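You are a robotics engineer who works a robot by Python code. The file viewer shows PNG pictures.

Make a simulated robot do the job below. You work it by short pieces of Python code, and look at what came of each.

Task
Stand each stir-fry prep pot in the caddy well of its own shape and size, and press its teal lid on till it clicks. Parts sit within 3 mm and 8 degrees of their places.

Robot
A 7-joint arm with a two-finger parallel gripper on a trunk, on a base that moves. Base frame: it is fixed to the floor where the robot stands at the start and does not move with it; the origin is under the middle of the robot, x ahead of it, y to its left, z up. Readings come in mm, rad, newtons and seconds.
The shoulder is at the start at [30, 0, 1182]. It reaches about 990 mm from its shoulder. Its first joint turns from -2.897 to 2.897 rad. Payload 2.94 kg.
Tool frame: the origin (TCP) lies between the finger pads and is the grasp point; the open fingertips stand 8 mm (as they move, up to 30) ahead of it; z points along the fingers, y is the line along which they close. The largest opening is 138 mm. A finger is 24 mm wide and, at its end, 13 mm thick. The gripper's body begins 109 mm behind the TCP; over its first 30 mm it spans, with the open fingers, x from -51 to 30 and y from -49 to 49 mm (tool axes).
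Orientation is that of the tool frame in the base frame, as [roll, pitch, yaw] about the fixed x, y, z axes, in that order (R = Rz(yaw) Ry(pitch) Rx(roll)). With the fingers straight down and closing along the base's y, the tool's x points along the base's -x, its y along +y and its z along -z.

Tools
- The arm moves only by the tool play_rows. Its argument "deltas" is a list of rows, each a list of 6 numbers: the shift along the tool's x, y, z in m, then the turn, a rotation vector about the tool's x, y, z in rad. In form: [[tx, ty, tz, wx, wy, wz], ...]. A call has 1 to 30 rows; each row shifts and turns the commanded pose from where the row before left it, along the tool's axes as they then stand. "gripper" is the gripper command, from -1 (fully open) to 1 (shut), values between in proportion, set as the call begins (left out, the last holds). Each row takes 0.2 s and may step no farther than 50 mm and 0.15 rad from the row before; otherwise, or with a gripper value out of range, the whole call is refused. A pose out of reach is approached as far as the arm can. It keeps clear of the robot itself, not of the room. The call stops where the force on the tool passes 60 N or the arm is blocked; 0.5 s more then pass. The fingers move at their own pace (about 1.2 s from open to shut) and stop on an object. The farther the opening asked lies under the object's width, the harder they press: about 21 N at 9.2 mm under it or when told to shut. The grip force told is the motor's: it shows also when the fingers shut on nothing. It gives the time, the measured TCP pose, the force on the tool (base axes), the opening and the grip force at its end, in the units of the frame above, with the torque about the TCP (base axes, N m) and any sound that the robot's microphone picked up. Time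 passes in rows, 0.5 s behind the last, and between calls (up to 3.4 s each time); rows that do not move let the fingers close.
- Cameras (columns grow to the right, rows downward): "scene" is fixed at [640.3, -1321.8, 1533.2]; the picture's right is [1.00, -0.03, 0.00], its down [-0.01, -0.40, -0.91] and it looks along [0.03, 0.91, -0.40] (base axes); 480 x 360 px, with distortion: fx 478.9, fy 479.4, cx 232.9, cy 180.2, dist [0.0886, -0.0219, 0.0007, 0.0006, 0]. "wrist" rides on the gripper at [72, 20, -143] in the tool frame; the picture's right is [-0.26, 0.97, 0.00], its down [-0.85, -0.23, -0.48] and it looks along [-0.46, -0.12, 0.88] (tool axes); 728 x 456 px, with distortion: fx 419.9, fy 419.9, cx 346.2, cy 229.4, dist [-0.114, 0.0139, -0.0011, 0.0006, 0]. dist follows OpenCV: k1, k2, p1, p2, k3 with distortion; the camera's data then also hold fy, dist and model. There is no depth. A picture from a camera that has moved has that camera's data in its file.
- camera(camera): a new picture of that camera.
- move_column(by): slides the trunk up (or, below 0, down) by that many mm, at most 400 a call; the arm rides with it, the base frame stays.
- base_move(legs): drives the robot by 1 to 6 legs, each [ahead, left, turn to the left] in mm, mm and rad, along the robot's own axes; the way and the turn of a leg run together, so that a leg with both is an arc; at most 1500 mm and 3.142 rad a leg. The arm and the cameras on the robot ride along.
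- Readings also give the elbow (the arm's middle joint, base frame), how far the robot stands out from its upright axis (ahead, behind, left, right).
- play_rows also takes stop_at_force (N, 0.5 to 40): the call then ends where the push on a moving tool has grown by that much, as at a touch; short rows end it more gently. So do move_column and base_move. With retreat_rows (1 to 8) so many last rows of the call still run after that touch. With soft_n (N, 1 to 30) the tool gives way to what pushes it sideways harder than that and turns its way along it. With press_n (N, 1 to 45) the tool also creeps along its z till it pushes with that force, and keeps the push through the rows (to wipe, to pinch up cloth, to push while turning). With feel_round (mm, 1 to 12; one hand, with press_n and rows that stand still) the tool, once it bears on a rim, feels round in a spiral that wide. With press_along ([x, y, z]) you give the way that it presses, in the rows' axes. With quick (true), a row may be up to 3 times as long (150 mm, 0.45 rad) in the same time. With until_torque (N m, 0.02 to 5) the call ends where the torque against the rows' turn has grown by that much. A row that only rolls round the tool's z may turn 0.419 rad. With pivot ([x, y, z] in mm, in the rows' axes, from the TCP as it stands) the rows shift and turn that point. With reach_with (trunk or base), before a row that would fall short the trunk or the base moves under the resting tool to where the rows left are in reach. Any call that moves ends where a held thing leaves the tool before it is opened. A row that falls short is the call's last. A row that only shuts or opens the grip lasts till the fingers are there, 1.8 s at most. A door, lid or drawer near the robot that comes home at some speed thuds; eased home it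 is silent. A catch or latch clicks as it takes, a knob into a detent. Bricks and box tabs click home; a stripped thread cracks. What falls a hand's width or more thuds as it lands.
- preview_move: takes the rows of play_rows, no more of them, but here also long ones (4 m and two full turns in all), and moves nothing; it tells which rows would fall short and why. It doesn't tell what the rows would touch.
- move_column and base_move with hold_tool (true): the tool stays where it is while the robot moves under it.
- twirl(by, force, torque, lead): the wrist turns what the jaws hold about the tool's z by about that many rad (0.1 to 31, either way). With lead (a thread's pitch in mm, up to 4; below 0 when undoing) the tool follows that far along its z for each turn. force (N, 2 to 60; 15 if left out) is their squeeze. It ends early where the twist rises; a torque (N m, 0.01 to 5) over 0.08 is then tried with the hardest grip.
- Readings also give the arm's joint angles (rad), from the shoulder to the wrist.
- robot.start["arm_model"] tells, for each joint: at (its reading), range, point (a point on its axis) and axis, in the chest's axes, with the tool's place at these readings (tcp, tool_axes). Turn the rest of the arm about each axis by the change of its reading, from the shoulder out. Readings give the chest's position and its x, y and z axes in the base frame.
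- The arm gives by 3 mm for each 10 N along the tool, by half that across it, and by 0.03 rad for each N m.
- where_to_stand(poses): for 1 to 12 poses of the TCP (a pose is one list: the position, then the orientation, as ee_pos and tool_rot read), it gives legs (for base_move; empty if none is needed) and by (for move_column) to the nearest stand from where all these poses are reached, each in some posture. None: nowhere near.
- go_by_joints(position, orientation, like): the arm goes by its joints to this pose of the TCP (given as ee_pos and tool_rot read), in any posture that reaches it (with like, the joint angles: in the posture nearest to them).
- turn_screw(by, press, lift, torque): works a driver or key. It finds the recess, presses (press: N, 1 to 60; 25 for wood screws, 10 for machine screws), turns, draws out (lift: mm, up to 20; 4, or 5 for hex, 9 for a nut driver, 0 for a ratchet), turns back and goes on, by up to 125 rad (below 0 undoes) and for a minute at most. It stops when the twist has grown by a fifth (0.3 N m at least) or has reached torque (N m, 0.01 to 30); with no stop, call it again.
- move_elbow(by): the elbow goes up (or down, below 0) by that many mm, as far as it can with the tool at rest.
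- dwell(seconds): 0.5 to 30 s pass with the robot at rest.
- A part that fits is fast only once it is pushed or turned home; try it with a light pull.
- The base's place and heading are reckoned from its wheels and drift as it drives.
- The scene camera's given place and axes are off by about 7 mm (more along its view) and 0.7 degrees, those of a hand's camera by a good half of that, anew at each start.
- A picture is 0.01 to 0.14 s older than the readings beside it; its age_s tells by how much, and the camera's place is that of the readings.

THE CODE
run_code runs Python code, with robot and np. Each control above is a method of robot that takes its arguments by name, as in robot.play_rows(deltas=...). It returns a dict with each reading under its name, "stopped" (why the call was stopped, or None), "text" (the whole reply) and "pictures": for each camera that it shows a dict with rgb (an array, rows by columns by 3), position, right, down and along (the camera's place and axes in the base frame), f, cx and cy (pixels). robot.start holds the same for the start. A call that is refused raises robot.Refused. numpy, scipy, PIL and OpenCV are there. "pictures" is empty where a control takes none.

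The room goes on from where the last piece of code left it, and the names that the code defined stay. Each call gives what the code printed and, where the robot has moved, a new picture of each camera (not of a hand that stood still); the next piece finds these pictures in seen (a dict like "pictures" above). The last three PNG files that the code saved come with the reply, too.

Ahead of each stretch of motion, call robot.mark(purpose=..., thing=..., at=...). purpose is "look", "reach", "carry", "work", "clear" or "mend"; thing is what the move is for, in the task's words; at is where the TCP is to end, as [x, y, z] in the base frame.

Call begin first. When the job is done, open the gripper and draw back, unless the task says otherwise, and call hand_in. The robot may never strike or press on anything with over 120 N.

Request:
begin()

```text
The code runs in /workdir/runs/start0.
clock: 0.0
ee_pos: [282.3, -204.2, 1151.8]
tool_rot: [3.142, 0.0, 3.14]
contact_force: [0.6, -0.4, -0.3]
moment: [0.0, -0.02, -0.01]
opening: 138.0
finger_force: 0.0
joint angles: [0.194, -0.124, -0.452, 2.129, -0.059, 1.124, -0.614]
elbow: [12.2, -12.1, 1540.8]
trunk travel left (down, up): [-402.0, 51.0]
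robot x, y, heading: [-1.3, 2.6, 0.003]
stands out: [333.0, 283.0, 283.0, 297.0]
chest position: [-0.4, -0.5, 1181.9]
chest axes: [[1.0, 0.0, 0.0], [0.0, 1.0, 0.0], [0.0, 0.0, 1.0]]
at 0 s; pictures: scene, wrist
```

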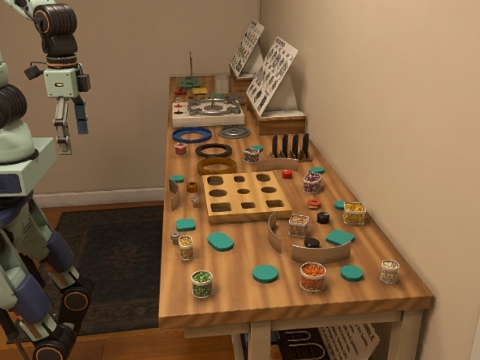

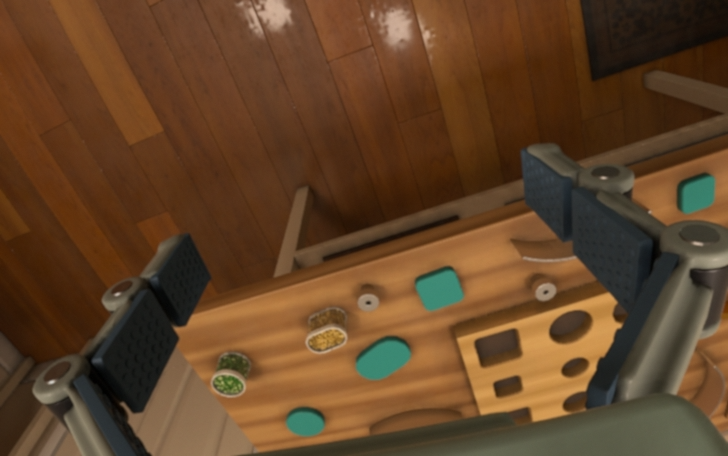

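```python
import pprint
from PIL import Image
s=robot.start
for k,v in s.items():
    if k!='pictures': print(k, v)
for k,p in s['pictures'].items():
    print(k,{a:b for a,b in p.items() if a!='rgb'})
im=Image.fromarray(s['pictures']['scene']['rgb'])
im.crop((140,110,440,340)).resize((1500,1150),Image.LANCZOS).save('a.png')
Image.fromarray(s['pictures']['wrist']['rgb']).resize((1456,912),Image.LANCZOS).save('b.png')
print([m for m in dir(robot) if not m.startswith('_')])
```

```text
stopped None
text clock: 0.0
ee_pos: [282.3, -204.2, 1151.8]
tool_rot: [3.142, 0.0, 3.14]
contact_force: [0.6, -0.4, -0.3]
moment: [0.0, -0.02, -0.01]
opening: 138.0
finger_force: 0.0
joint angles: [0.194, -0.124, -0.452, 2.129, -0.059, 1.124, -0.614]
elbow: [12.2, -12.1, 1540.8]
trunk travel left (down, up): [-402.0, 51.0]
robot x, y, heading: [-1.3, 2.6, 0.003]
stands out: [333.0, 283.0, 283.0, 297.0]
chest position: [-0.4, -0.5, 1181.9]
chest axes: [[1.0, 0.0, 0.0], [0.0, 1.0, 0.0], [0.0, 0.0, 1.0]]
clock 0.0
ee_pos [282.3, -204.2, 1151.8]
tool_rot [3.142, 0.0, 3.14]
contact_force [0.6, -0.4, -0.3]
moment [0.0, -0.02, -0.01]
opening 138.0
finger_force 0.0
joint angles [0.194, -0.124, -0.452, 2.129, -0.059, 1.124, -0.614]
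elbow [12.2, -12.1, 1540.8]
trunk travel left (down, up) [-402.0, 51.0]
robot x, y, heading [-1.3, 2.6, 0.003]
stands out [333.0, 283.0, 283.0, 297.0]
chest position [-0.4, -0.5, 1181.9]
chest axes [[1.0, 0.0, 0.0], [0.0, 1.0, 0.0], [0.0, 0.0, 1.0]]
arm_model {'at': [0.19286, -0.12462, -0.45134, 2.12965, -0.06021, 1.12486, -0.61505], 'range': [[-2.86234, 2.86234], [-1.46608, 2.05949], [-2.56563, 2.56563], [0.03491, 2.56563], [-2.86234, 2.86234], [-2.00713, 2.00713], [-3.00197, 3.00197]], 'point': [[30.0, 0.0, -140.0], [30.0, 0.0, 0.0], [16.8, 2.6, 107.2], [13.2, -11.9, 361.0], [106.6, -80.4, 343.5], [282.0, -204.3, 240.9], [281.9, -204.3, 170.9]], 'axis': [[0.0, 0.0, -1.0], [0.1917, 0.9815, 0.0], [-0.1219, 0.0238, 0.9923], [0.5972, 0.8002, 0.0542], [0.7368, -0.5207, -0.4313], [0.5771, 0.8167, -0.0001], [-0.0001, -0.0001, -1.0]], 'slides': [False, False, False, False, False, False, False], 'tcp': [281.9, -204.4, -31.1], 'tool_axes': [[-1.0, 0.0, 0.0001], [0.0, 1.0, -0.0001], [-0.0001, -0.0001, -1.0]]}
scene {'position': array([  640.3, -1321.8,  1533.2]), 'right': array([ 0.9995, -0.0331,  0.    ]), 'down': array([-0.0134, -0.4039, -0.9147]), 'along': array([ 0.0303,  0.9142, -0.4041]), 'f': 478.9, 'cx': 232.9, 'cy': 180.2, 'fy': 479.4, 'dist': array([ 0.0886, -0.0219,  0.0007,  0.0006,  0.    ]), 'model': 'radial', 'age_s': 0.021}
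wrist {'position': array([ 207.8, -185.3, 1293.4]), 'right': array([ 2.632e-01,  9.648e-01, -7.000e-04]), 'down': array([ 0.8487, -0.2312,  0.4757]), 'along': array([ 0.4587, -0.1258, -0.8796]), 'f': 419.9, 'cx': 346.2, 'cy': 229.4, 'fy': 419.9, 'dist': array([-0.114 ,  0.0139, -0.0011,  0.0006,  0.    ]), 'model': 'radial', 'age_s': 0.018}
['Refused', 'start']
at 0 s; pictures: a.png, b.png
```

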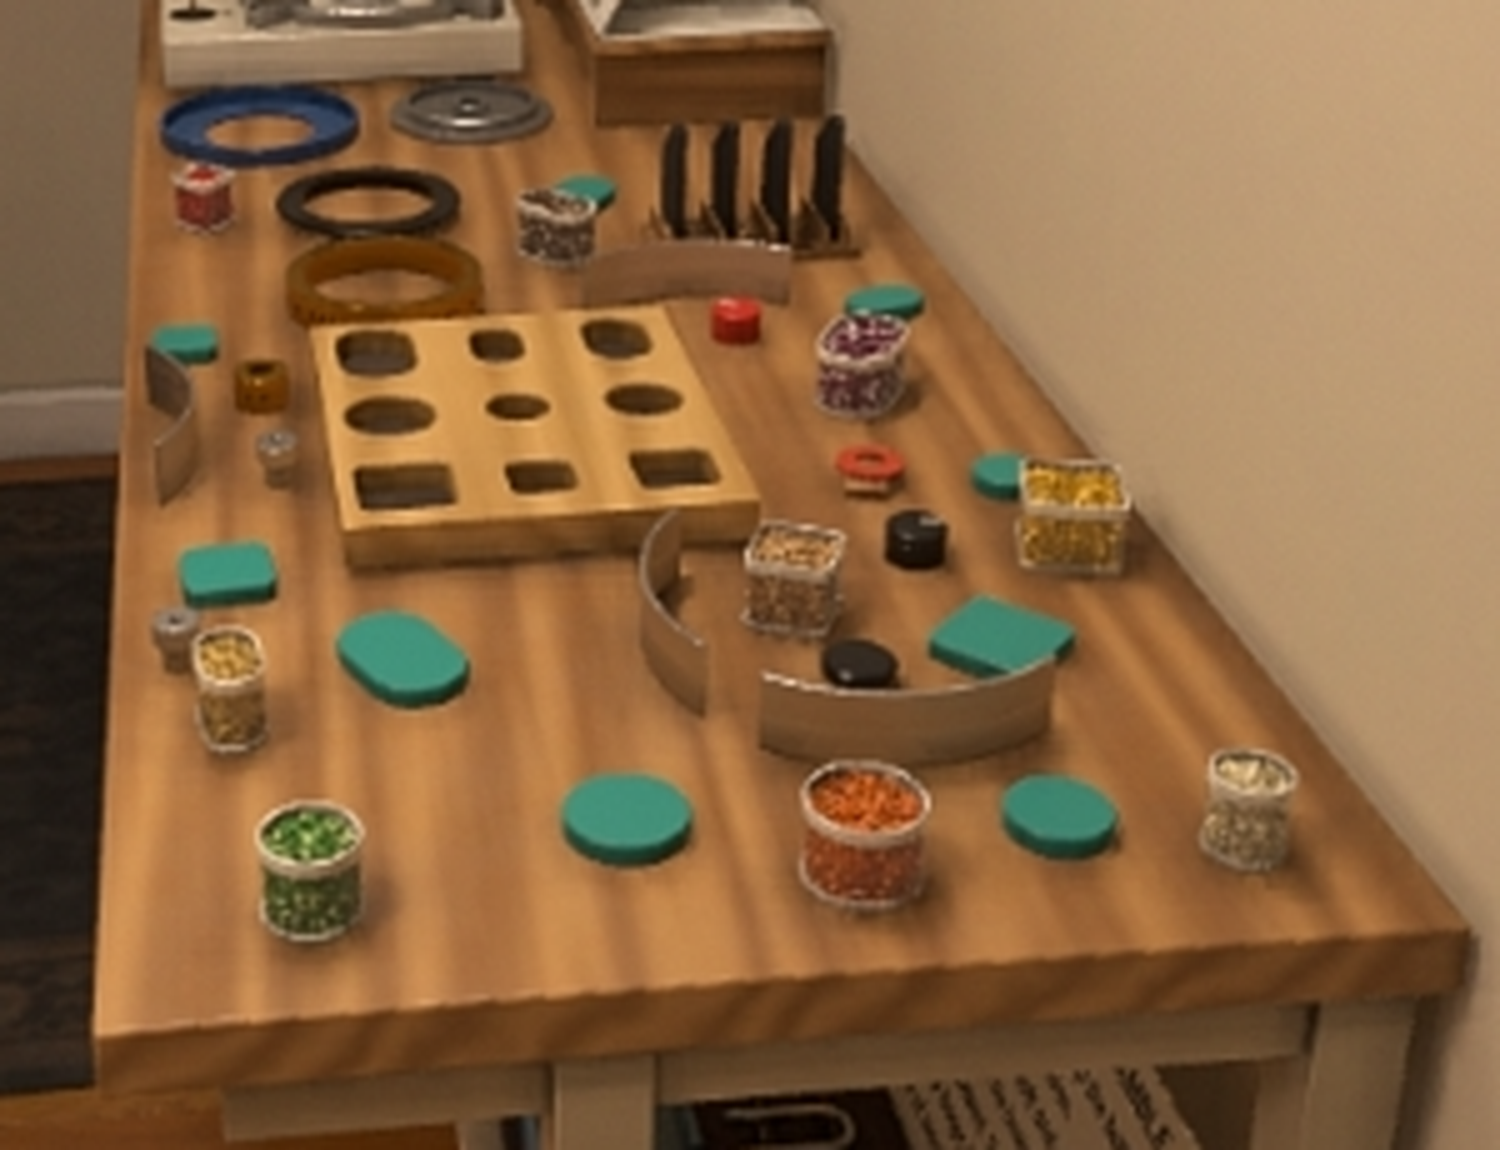

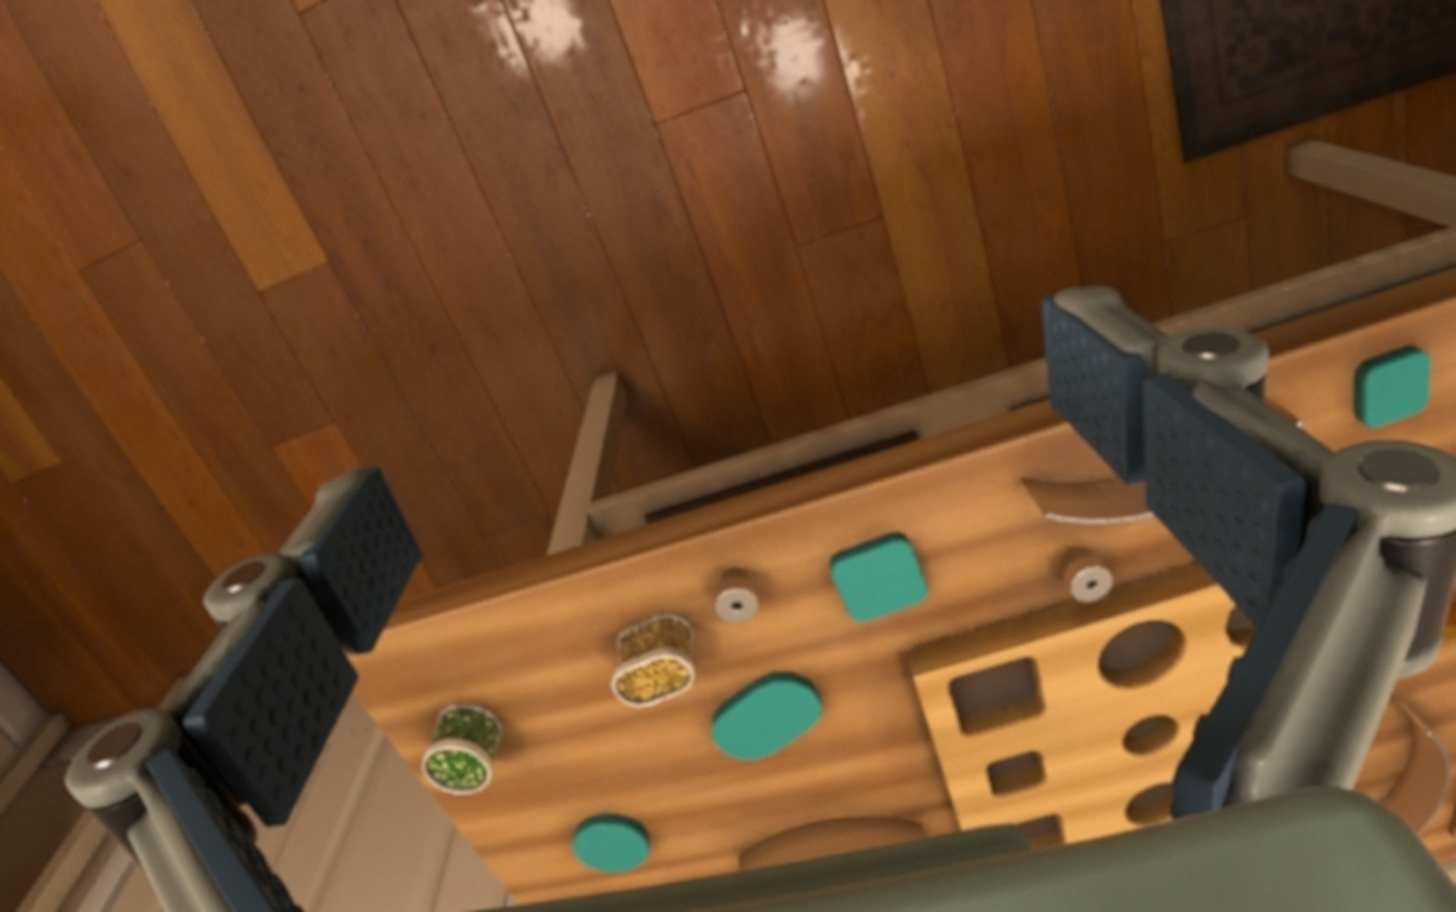

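```python
import cv2, time
from PIL import Image, ImageDraw
from scipy.spatial.transform import Rotation as Rot
np.set_printoptions(precision=2,suppress=True,linewidth=150)
def Kof(p): return np.array([[p['f'],0,p['cx']],[0,p.get('fy',p['f']),p['cy']],[0,0,1.]])
def Rc(p):
    M=np.array([p['right'],p['down'],p['along']],float).T
    u,_,vt=np.linalg.svd(M); return u@vt
def rays(p,uv):
    uv=np.asarray(uv,float).reshape(-1,1,2)
    n=cv2.undistortPointsIter(uv,Kof(p),np.asarray(p['dist'],float),None,None,(3,50,1e-9)).reshape(-1,2)
    d=np.c_[n,np.ones(len(n))]@Rc(p).T
    return d/np.linalg.norm(d,axis=1)[:,None]
def onz(p,uv,z):
    d=rays(p,uv); o=np.asarray(p['position'],float)
    return o+d*((z-o[2])/d[:,2])[:,None]
def proj(p,P):
    P=np.asarray(P,float).reshape(-1,3)
    c=(P-np.asarray(p['position'],float))@Rc(p)
    x=c[:,0]/c[:,2];y=c[:,1]/c[:,2];k1,k2,p1,p2,k3=p['dist']
    r2=x*x+y*y;f=1+k1*r2+k2*r2*r2+k3*r2**3
    xd=x*f+2*p1*x*y+p2*(r2+2*x*x);yd=y*f+p1*(r2+2*y*y)+2*p2*x*y
    return np.c_[p['f']*xd+p['cx'],p.get('fy',p['f'])*yd+p['cy']]
def tri(obs):
    A=np.zeros((3,3));b=np.zeros(3)
    for p,uv in obs:
        d=rays(p,uv)[0];M=np.eye(3)-np.outer(d,d);A+=M;b+=M@np.asarray(p['position'],float)
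    X=np.linalg.solve(A,b)
    return X,[float(np.linalg.norm(proj(p,X)[0]-uv)) for p,uv in obs]
def avgcam(name,n=8):
    ps=[robot.camera(camera=name)['pictures'][name] for i in range(n)]
    p=dict(ps[-1]);p['rgb']=np.mean([q['rgb'].astype(float) for q in ps],0).round().astype(np.uint8);return p
S0=avgcam('scene',12);W0=avgcam('wrist',4)
sc=lambda u,v:np.array([140+(u+.5)/5-.5,110+(v+.5)/5-.5])
wc=lambda u,v:np.array([(u+.5)/2-.5,(v+.5)/2-.5])
for n,a,b in [('lid sq',(228,566),(880,580)),('lid oval',(402,652),(767,719)),('lid round',(627,812),(611,845)),('lid sqs',(185,337),(1394,388)),('green top',(310,830),(457,766)),('yellow top',(230,657),(653,678)),('caddy corner',(345,530),(913,677)),('table corner',(97,1040),(355,640)),('well round',(390,414),(1142,654))]:
    print(n,*tri([(S0,sc(*a)),(W0,wc(*b))]))
Image.fromarray(S0['rgb']).crop((160,130,340,230)).resize((1620,900),Image.BICUBIC).save('a.png')
Image.fromarray(S0['rgb']).crop((160,190,420,320)).resize((1820,910),Image.BICUBIC).save('b.png')
Image.fromarray(S0['rgb']).resize((1440,1080),Image.BICUBIC).save('c.png')
```

```text
lid sq [ 541.18 -152.94  883.51] [2.915361774520092, 6.607713474863825]
lid oval [ 637.64 -246.28  882.81] [2.772484560920154, 5.342680099649912]
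lid round [ 740.85 -392.93  882.93] [3.174283836927701, 4.845329249385311]
lid sqs [493.95 168.42 881.51] [2.5837128087462333, 7.758246802878163]
green top [ 595.03 -449.12  916.32] [3.678203560821885, 5.924819426558848]
yellow top [ 552.3  -300.53  914.86] [2.975169354046156, 5.969206517713562]
caddy corner [ 607.56 -145.93  901.49] [2.4461002516367296, 5.487964768153213]
table corner [ 510.69 -507.1   859.94] [0.8757193609712631, 1.2784665749894935]
well round [633.33   2.13 901.2 ] [2.4036539457939354, 6.040816866589344]
at 0 s; pictures: a.png, b.png, c.png
```

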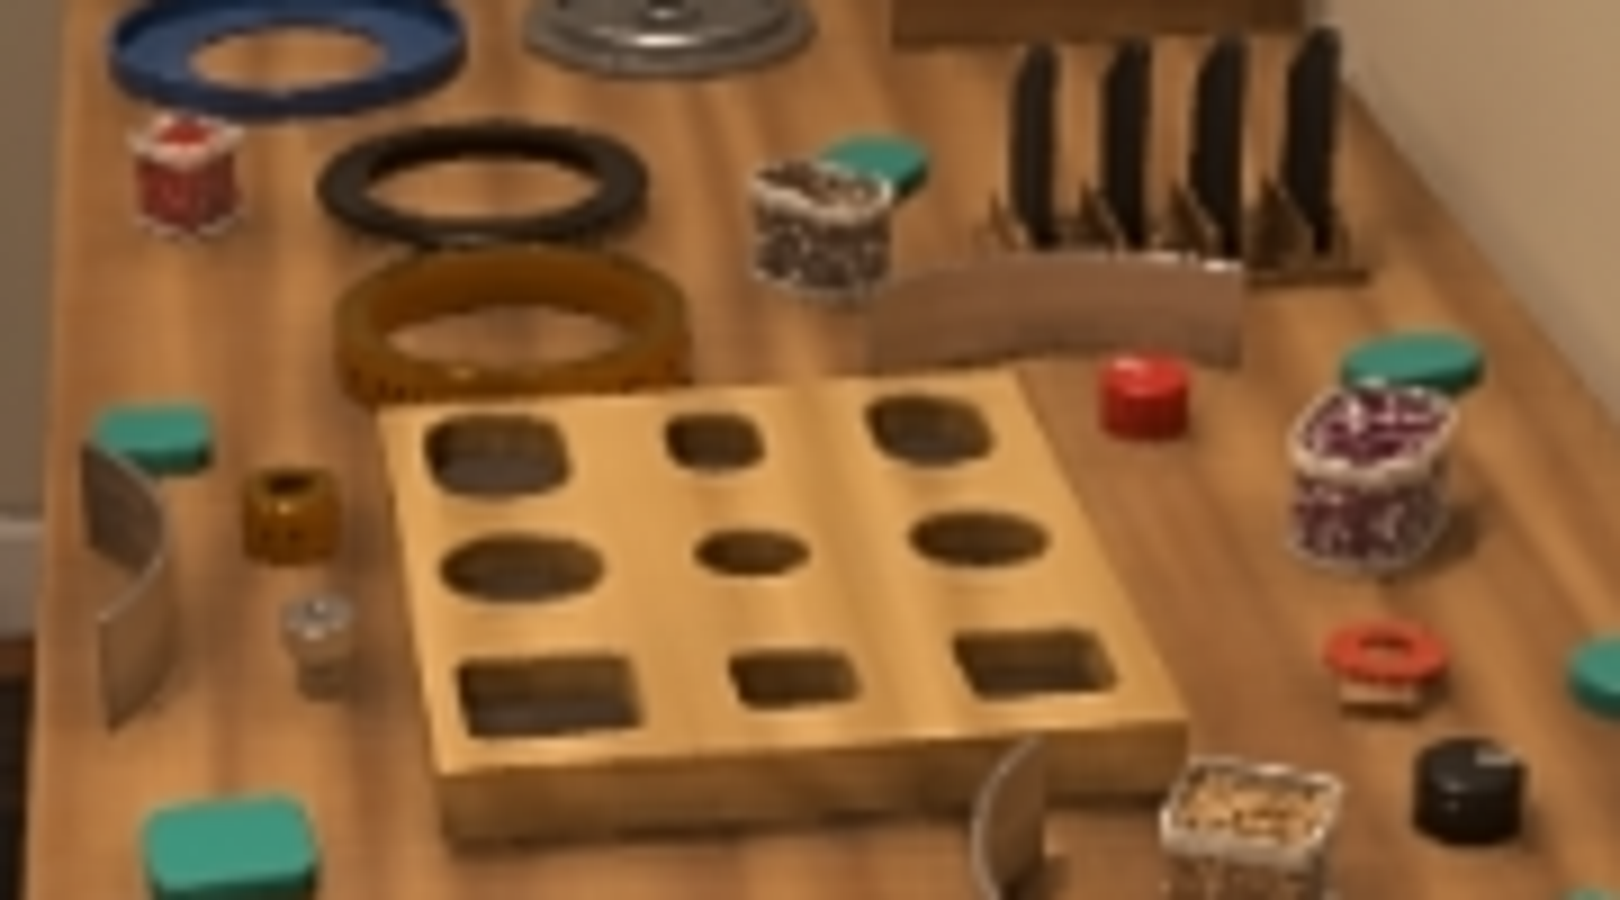

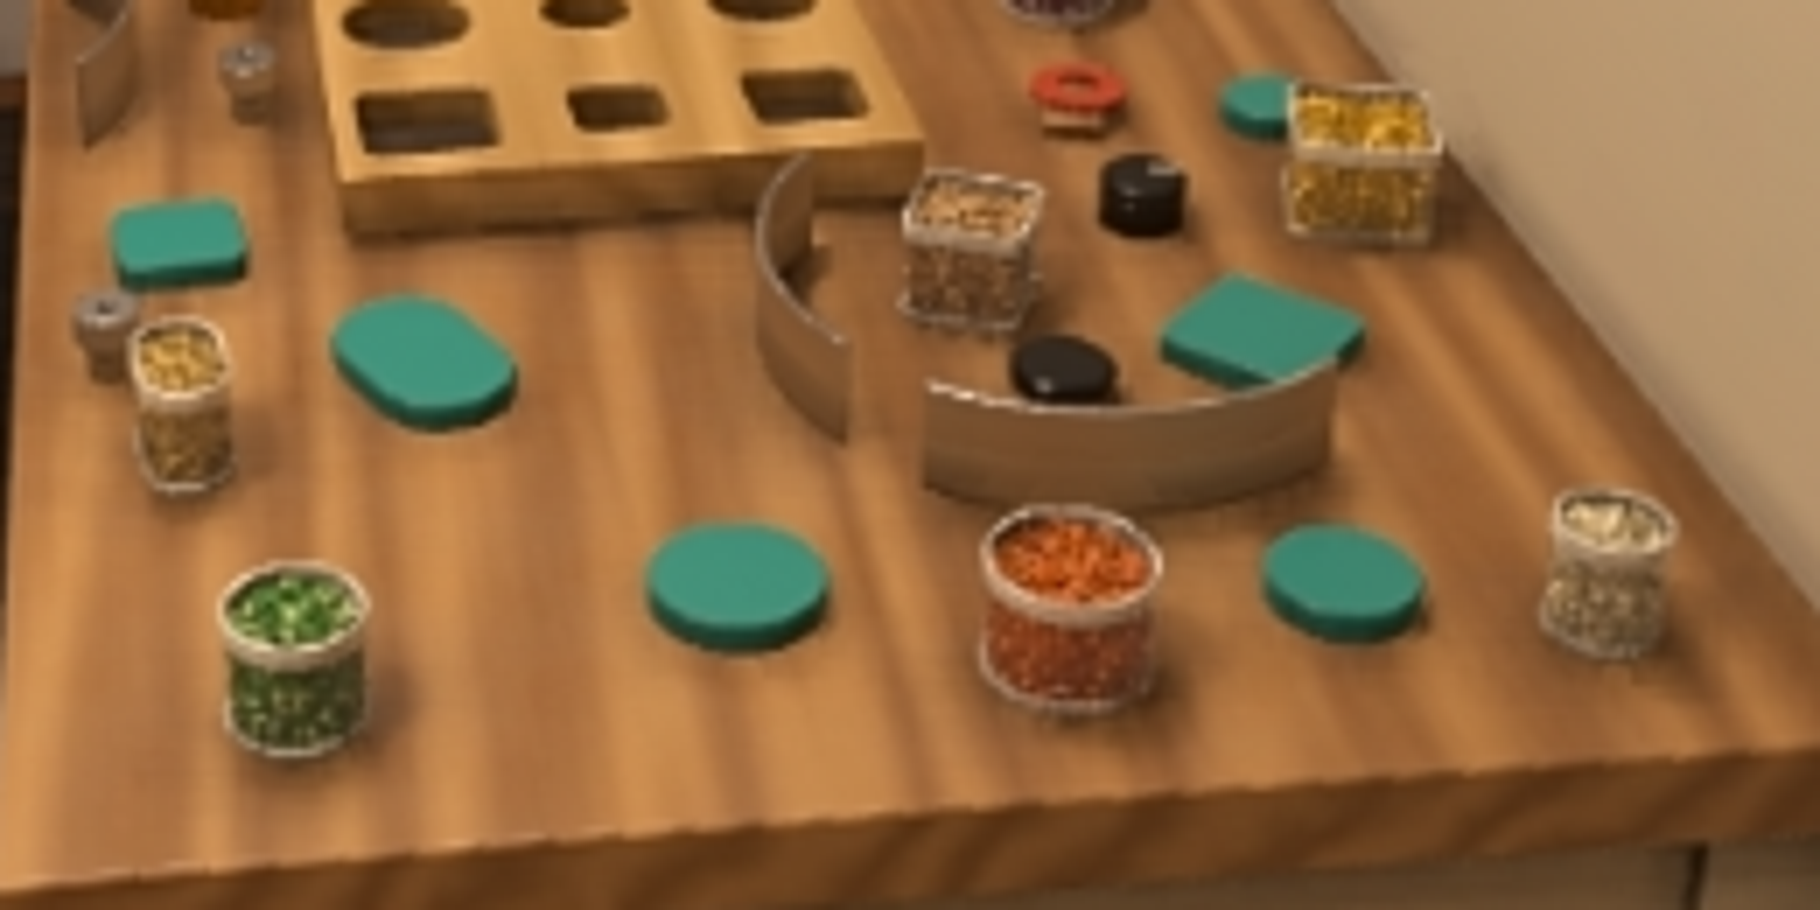

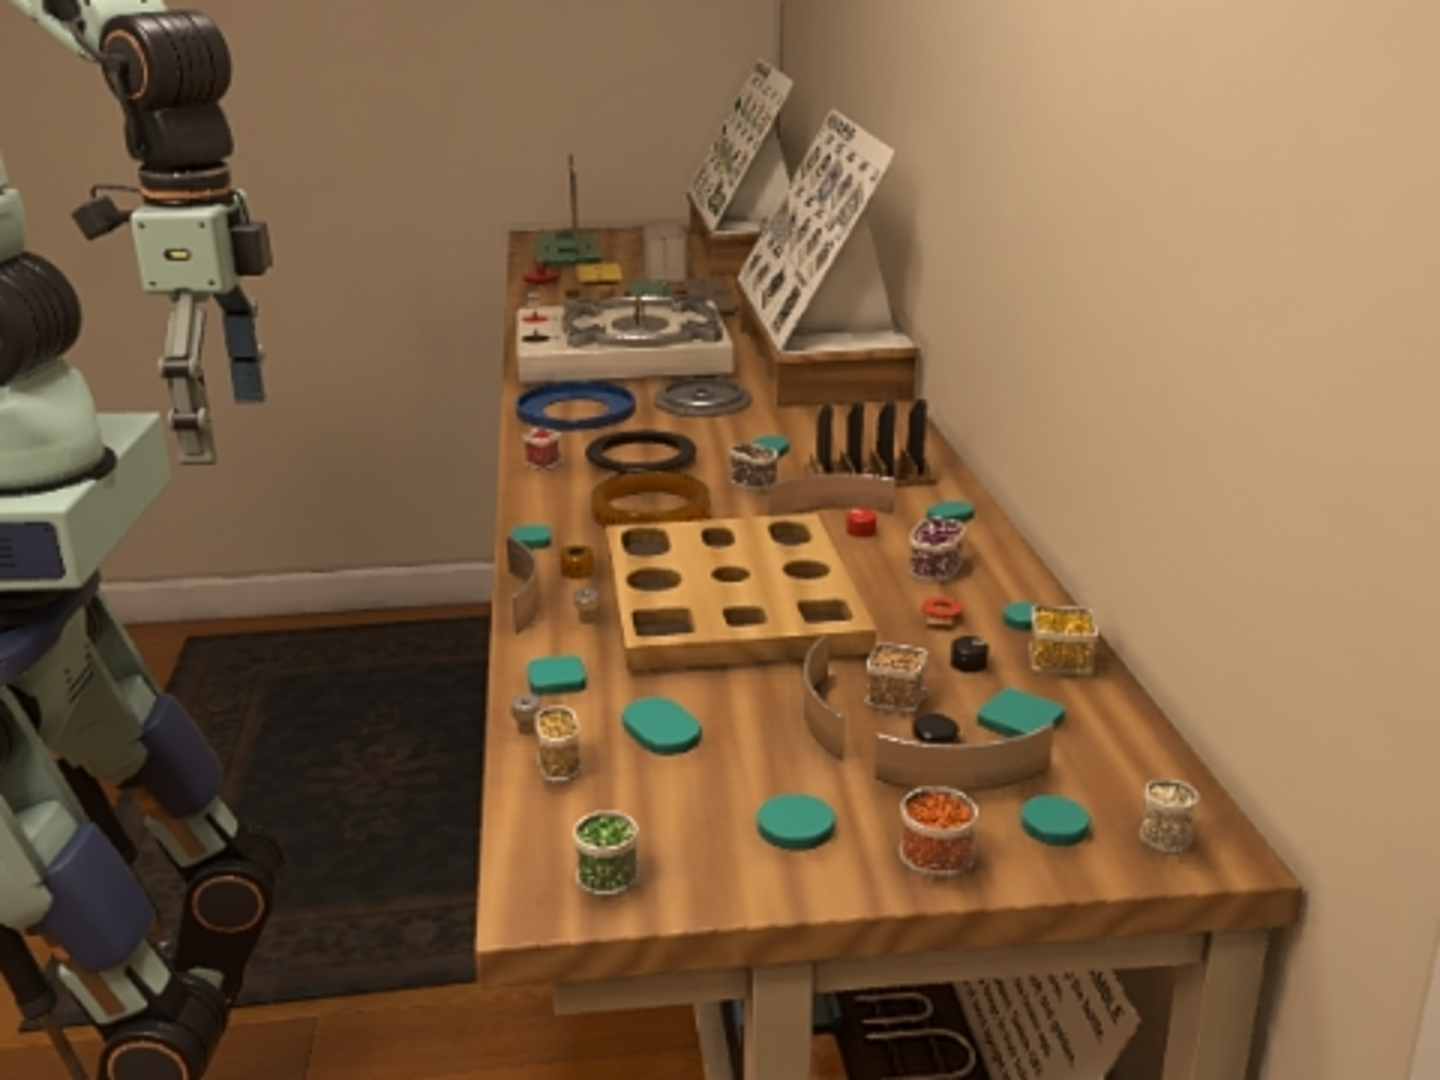

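```python
ZT=870
pots0={'green':(310,830),'orange':(866,797),'white':(1254,772),'yel_oval':(230,657),'tan_sq':(796,545),'corn_sq':(1075,483),'purple':(864,337),'brown':(556,204),'red':(204,178)}
lids0={'rL':(627,812),'rM':(1060,808),'rS':(1003,470),'oL':(402,652),'oM':(885,298),'oS':(585,187),'sM':(228,566),'sL':(1002,632),'sS':(185,337)}
wells0={'sL':(405,485),'sS':(541,476),'sM':(675,467),'rL':(390,414),'rS':(518,406),'rM':(644,399),'oL':(377,352),'oS':(497,345),'oM':(616,339)}
for n,d,z in [('pot',pots0,915),('lid',lids0,882),('well',wells0,901)]:
    for k,v in d.items(): print(n,k,onz(S0,sc(*v),z)[0])
print('table',onz(S0,[sc(97,1040),sc(1468,928),sc(140,60),sc(850,150)],ZT))
def ortho(p,z,x0,x1,y0,y1,s=1.0,interp=cv2.INTER_CUBIC):
    # picture: up = +x, left = +y
    xs=np.arange(x1,x0,-1/s);ys=np.arange(y1,y0,-1/s)
    X,Y=np.meshgrid(xs,ys,indexing='ij')
    P=np.c_[X.ravel(),Y.ravel(),np.full(X.size,z)]
    uv=proj(p,P)
    c=(P-np.asarray(p['position'],float))@Rc(p)
    bad=(c[:,2]<1)|(np.hypot(c[:,0],c[:,1])>1.6*c[:,2]);uv[bad]=-10
    uv=uv.reshape(*X.shape,2).astype(np.float32)
    return cv2.remap(p['rgb'],uv[...,0],uv[...,1],interp)
def grid(img,x0,x1,y0,y1,s,step=100):
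    im=Image.fromarray(img);d=ImageDraw.Draw(im,'RGBA')
    for x in np.arange(np.ceil(x0/step)*step,x1,step):
        d.line([(0,(x1-x)*s),(im.width,(x1-x)*s)],fill=(255,255,255,70));d.text((2,(x1-x)*s),'x%d'%x,fill=(255,255,0,255))
    for y in np.arange(np.ceil(y0/step)*step,y1,step):
        d.line([((y1-y)*s,0),((y1-y)*s,im.height)],fill=(255,255,255,70));d.text(((y1-y)*s+2,2),'y%d'%y,fill=(255,255,0,255))
    return im
grid(ortho(S0,880,430,1200,-560,750,1.3),430,1200,-560,750,1.3).save('a.png')
for x in (700,800,850,900,1000,1060):
    print(x,robot.where_to_stand(poses=[[x,0,890,np.pi,0,np.pi]]))
```

```text
pot green [ 600.75 -438.59  915.  ]
pot orange [ 849.31 -420.89  915.  ]
pot white [1028.19 -404.68  915.  ]
pot yel_oval [ 557.17 -291.49  915.  ]
pot tan_sq [ 855.86 -185.12  915.  ]
pot corn_sq [1024.75 -116.3   915.  ]
pot purple [944.49  93.85 915.  ]
pot brown [762.16 348.09 915.  ]
pot red [497.08 413.82 915.  ]
lid rL [ 746.6 -382.   882. ]
lid rM [ 949.15 -383.59  882.  ]
lid rS [1006.83  -33.64  882.  ]
lid oL [ 642.48 -234.67  882.  ]
lid oM [988.28 237.82 882.  ]
lid oS [794.39 475.34 882.  ]
lid sM [ 545.96 -138.62  882.  ]
lid sL [ 960.72 -223.36  882.  ]
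lid sS [497.95 184.76 882.  ]
well sL [645.71 -79.8  901.  ]
well sS [725.36 -70.85 901.  ]
well sM [804.98 -61.63 901.  ]
well rL [637.37  16.88 901.  ]
well rS [717.    25.87 901.  ]
well rM [796.33  33.61 901.  ]
well oL [629.24 111.95 901.  ]
well oS [708.18 120.74 901.  ]
well oM [787.32 128.02 901.  ]
table [[ 514.02 -517.96  870.  ]
 [1108.38 -458.89  870.  ]
 [ 404.49  872.37  870.  ]
 [1027.85  591.64  870.  ]]
700 {'stopped': None, 'text': 'legs: [[150.0, 0.0, 0.0]]\nby: 0.0', 'legs': [[150.0, 0.0, 0.0]], 'by': 0.0, 'pictures': {}}
800 {'stopped': None, 'text': 'legs: [[225.0, 0.0, 0.0]]\nby: 0.0', 'legs': [[225.0, 0.0, 0.0]], 'by': 0.0, 'pictures': {}}
850 {'stopped': None, 'text': 'legs: [[300.0, 0.0, 0.0]]\nby: 0.0', 'legs': [[300.0, 0.0, 0.0]], 'by': 0.0, 'pictures': {}}
900 {'stopped': None, 'text': 'legs: [[300.0, 0.0, 0.0]]\nby: 0.0', 'legs': [[300.0, 0.0, 0.0]], 'by': 0.0, 'pictures': {}}
1000 {'stopped': None, 'text': 'legs: [[300.0, 0.0, 0.0]]\nby: 0.0', 'legs': [[300.0, 0.0, 0.0]], 'by': 0.0, 'pictures': {}}
1060 {'stopped': None, 'text': 'legs: None\nby: None', 'legs': None, 'by': None, 'pictures': {}}
at 0 s; pictures: scene, wrist, a.png
```

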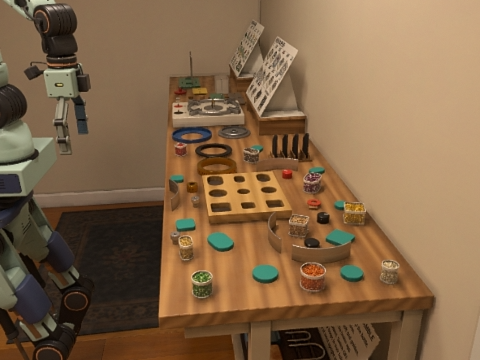

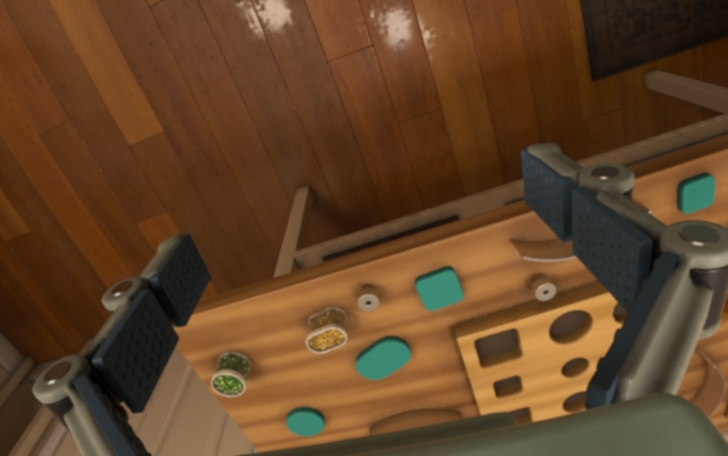

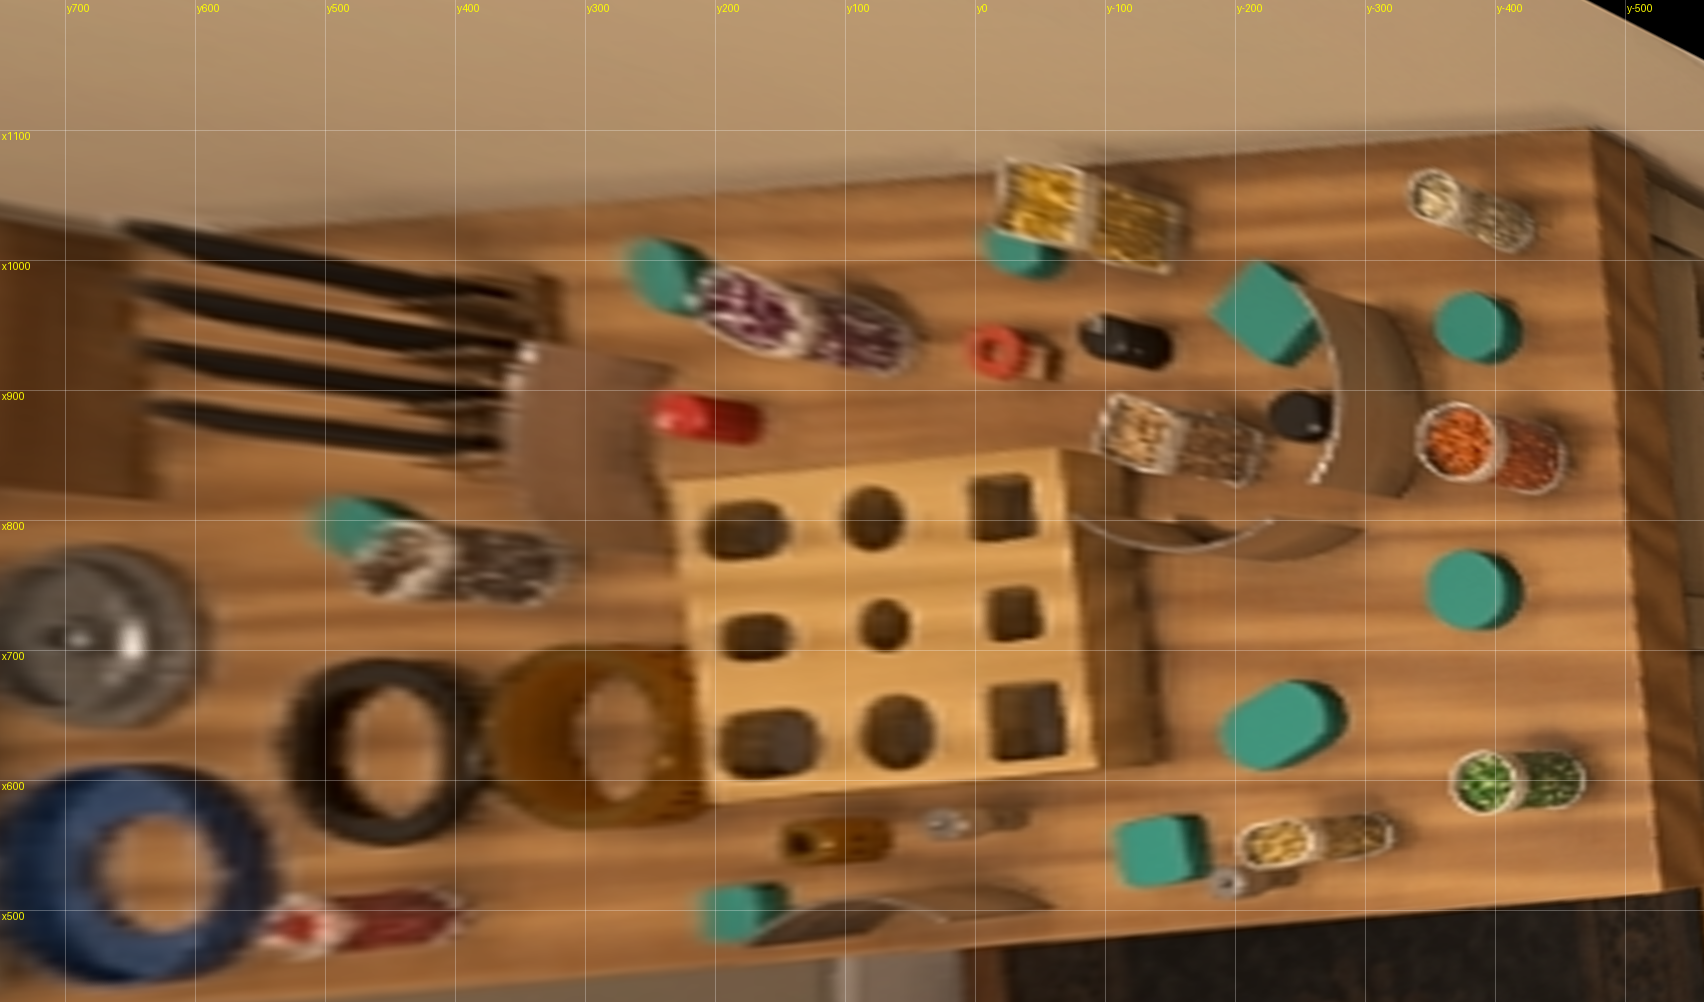

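```python
Image.fromarray(S0['rgb']).crop((0,0,200,360)).resize((800,1440),Image.BICUBIC).save('a.png')
for P in [(-1500,0,900),(1000,-400,900),(1030,-400,900),(1025,-116,900),(1040,-116,900),(988,238,885),(1007,-34,885),(1007,700,1000),(1000,-900,900),(1300,-900,900)]:
    print(P,robot.where_to_stand(poses=[[*P,np.pi,0,np.pi]])['text'].replace('\n',' '))
def ony(p,uv,y):
    d=rays(p,uv); o=np.asarray(p['position'],float)
    return o+d*((y-o[1])/d[:,1])[:,None]
for y in (-150,-100,-50,0,50,100,150):
    print(y,ony(S0,[(20,171),(55,139),(22,197),(55,158),(93,300)],y).round().tolist())
```

```text
(-1500, 0, 900) legs: None by: None
(1000, -400, 900) legs: [[525.0, -750.0, 0.0]] by: 0.0
(1030, -400, 900) legs: [[675.0, -825.0, 0.0]] by: 0.0
(1025, -116, 900) legs: None by: None
(1040, -116, 900) legs: None by: None
(988, 238, 885) legs: [[300.0, 225.0, 0.0]] by: 0.0
(1007, -34, 885) legs: None by: None
(1007, 700, 1000) legs: None by: None
(1000, -900, 900) legs: [[450.0, -750.0, 0.0]] by: 0.0
(1300, -900, 900) legs: [[750.0, -825.0, 0.0]] by: 0.0
-150 [[131.0, -150.0, 1049.0], [231.0, -150.0, 1135.0], [123.0, -150.0, 975.0], [223.0, -150.0, 1084.0], [268.0, -150.0, 638.0]]
-100 [[109.0, -100.0, 1029.0], [213.0, -100.0, 1118.0], [101.0, -100.0, 951.0], [205.0, -100.0, 1065.0], [253.0, -100.0, 599.0]]
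-50 [[87.0, -50.0, 1008.0], [196.0, -50.0, 1101.0], [79.0, -50.0, 928.0], [188.0, -50.0, 1046.0], [237.0, -50.0, 561.0]]
0 [[66.0, 0.0, 987.0], [178.0, 0.0, 1084.0], [57.0, 0.0, 904.0], [170.0, 0.0, 1027.0], [221.0, 0.0, 523.0]]
50 [[44.0, 50.0, 967.0], [161.0, 50.0, 1067.0], [35.0, 50.0, 880.0], [152.0, 50.0, 1007.0], [205.0, 50.0, 485.0]]
100 [[22.0, 100.0, 946.0], [144.0, 100.0, 1050.0], [13.0, 100.0, 856.0], [134.0, 100.0, 988.0], [189.0, 100.0, 447.0]]
150 [[1.0, 150.0, 925.0], [126.0, 150.0, 1033.0], [-9.0, 150.0, 832.0], [116.0, 150.0, 969.0], [173.0, 150.0, 408.0]]
at 0 s; pictures: scene, wrist, a.png
```

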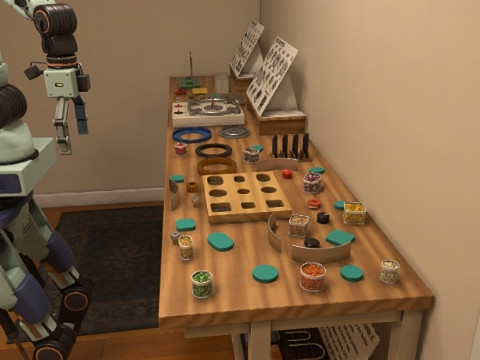

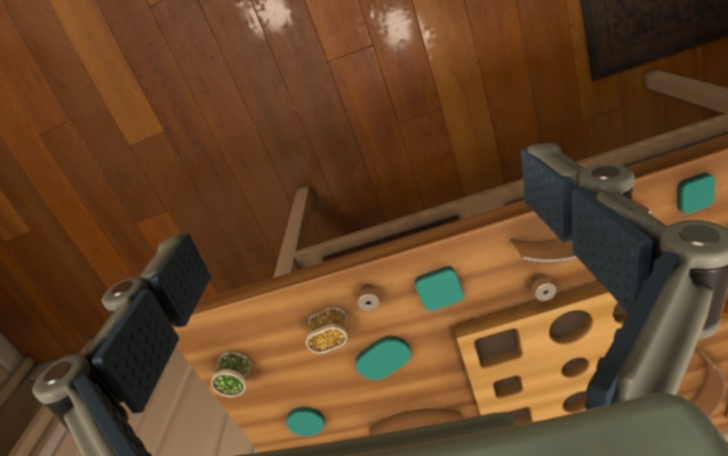

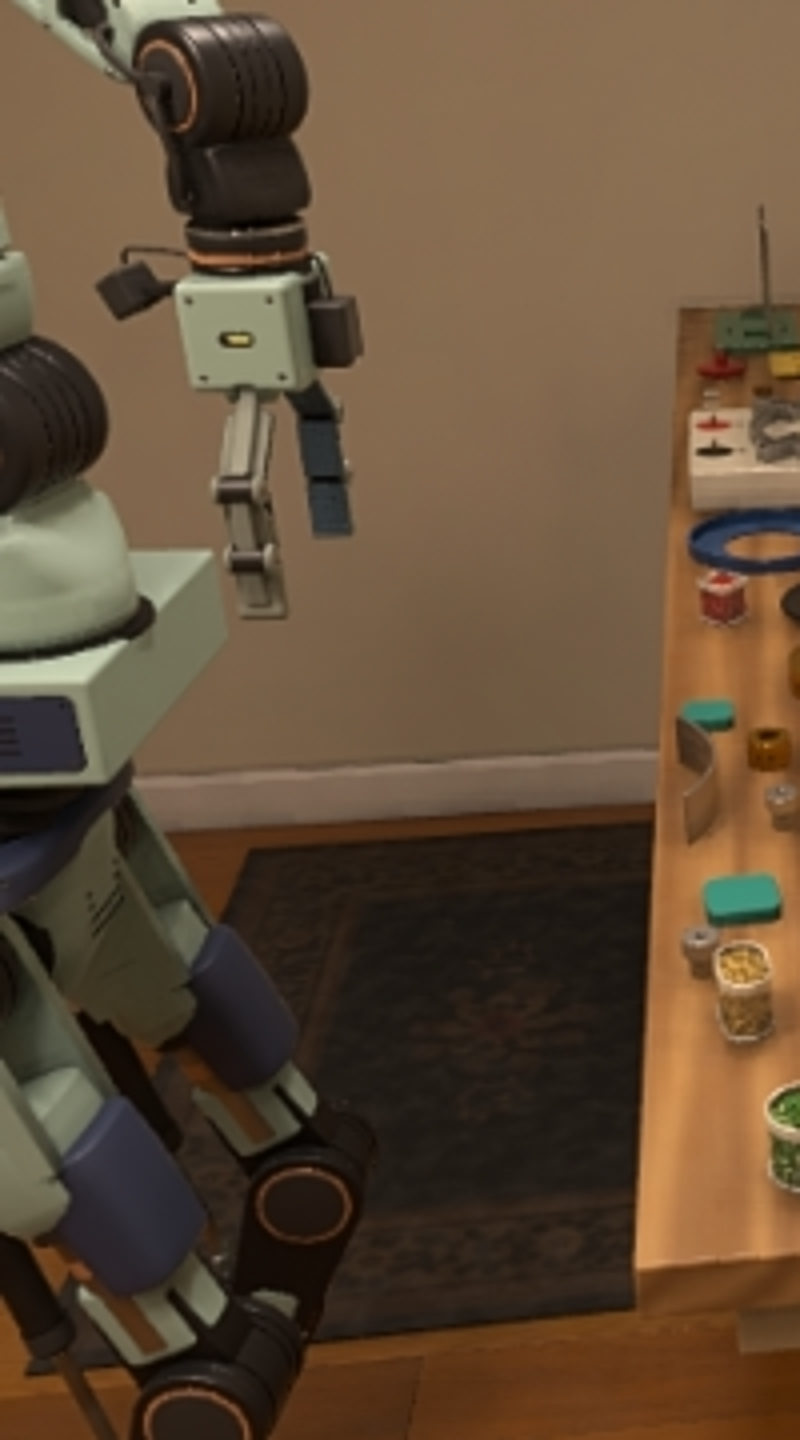

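```python
print('feet',onz(W0,[wc(605,378),wc(1295,155)],0))
Image.fromarray(np.clip(W0['rgb'].astype(float)*1.5,0,255).astype(np.uint8)).crop((240,40,728,320)).resize((1708,980),Image.BICUBIC).save('a.png')
for P in [(950,-450,890),(950,-384,890),(970,-384,890),(980,-300,890),(990,-300,890),(990,-225,890),(990,-150,890),(1000,-150,890),(1005,-150,890),(1005,0,890),(1002,0,890),(990,75,890),(990,150,890),(990,300,890),(990,375,890),(990,450,890)]:
    print(P,robot.where_to_stand(poses=[[*P,np.pi,0,np.pi]])['text'].replace('\n',' '))
AM=robot.start['arm_model']
q0=np.array(AM['at']);PT=np.array(AM['point']);AX=np.array(AM['axis']);AX/=np.linalg.norm(AX,axis=1)[:,None];RG=np.array(AM['range'])
def fk(q):
    R=np.eye(3);t=np.zeros(3);pts=[]
    for i in range(7):
        pts.append(R@PT[i]+t)
        Ri=Rot.from_rotvec(AX[i]*(q[i]-q0[i])).as_matrix()
        t=t+R@(PT[i]-Ri@PT[i]);R=R@Ri
    return R@np.array(AM['tcp'])+t,R@np.array(AM['tool_axes']).T,np.array(pts)
for q4 in (0.035,0.1,0.2,0.3,0.5,0.8,2.129,2.3,2.4,2.565):
    q=q0.copy();q[3]=q4;p,R,pts=fk(q);print(q4,np.linalg.norm(pts[5]-pts[1]))
```

```text
feet [[ 695.15 -471.15    0.  ]
 [ 608.95  679.6     0.  ]]
(950, -450, 890) legs: [[375.0, -525.0, 0.0], [0.0, 0.0, 0.262]] by: 0.0
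(950, -384, 890) legs: [[375.0, -525.0, 0.0], [0.0, 0.0, 0.262]] by: 0.0
(970, -384, 890) legs: [[375.0, -525.0, 0.0], [0.0, 0.0, 0.262]] by: 0.0
(980, -300, 890) legs: [[300.0, -225.0, 0.0]] by: 0.0
(990, -300, 890) legs: [[750.0, -825.0, 0.0]] by: 0.0
(990, -225, 890) legs: [[300.0, -150.0, 0.0]] by: 0.0
(990, -150, 890) legs: [[300.0, -150.0, 0.0]] by: 0.0
(1000, -150, 890) legs: [[300.0, -150.0, 0.0]] by: 0.0
(1005, -150, 890) legs: [[300.0, -150.0, 0.0]] by: 0.0
(1005, 0, 890) legs: [[300.0, 0.0, 0.0]] by: 0.0
(1002, 0, 890) legs: [[300.0, 0.0, 0.0]] by: 0.0
(990, 75, 890) legs: [[300.0, 75.0, 0.0]] by: 0.0
(990, 150, 890) legs: [[300.0, 150.0, 0.0]] by: 0.0
(990, 300, 890) legs: [[300.0, 225.0, 0.0]] by: 0.0
(990, 375, 890) legs: [[300.0, 300.0, 0.0]] by: 0.0
(990, 450, 890) legs: [[300.0, 300.0, 0.0]] by: 0.0
0.035 711.0862802871371
0.1 712.531142385202
0.2 713.2845357794187
0.3 712.2554318280025
0.5 704.8644782435132
0.8 680.6178911656714
2.129 404.2643404955187
2.3 352.6213952843634
2.4 321.20571854937987
2.565 267.6616204181629
at 0 s; pictures: scene, wrist, a.png
```

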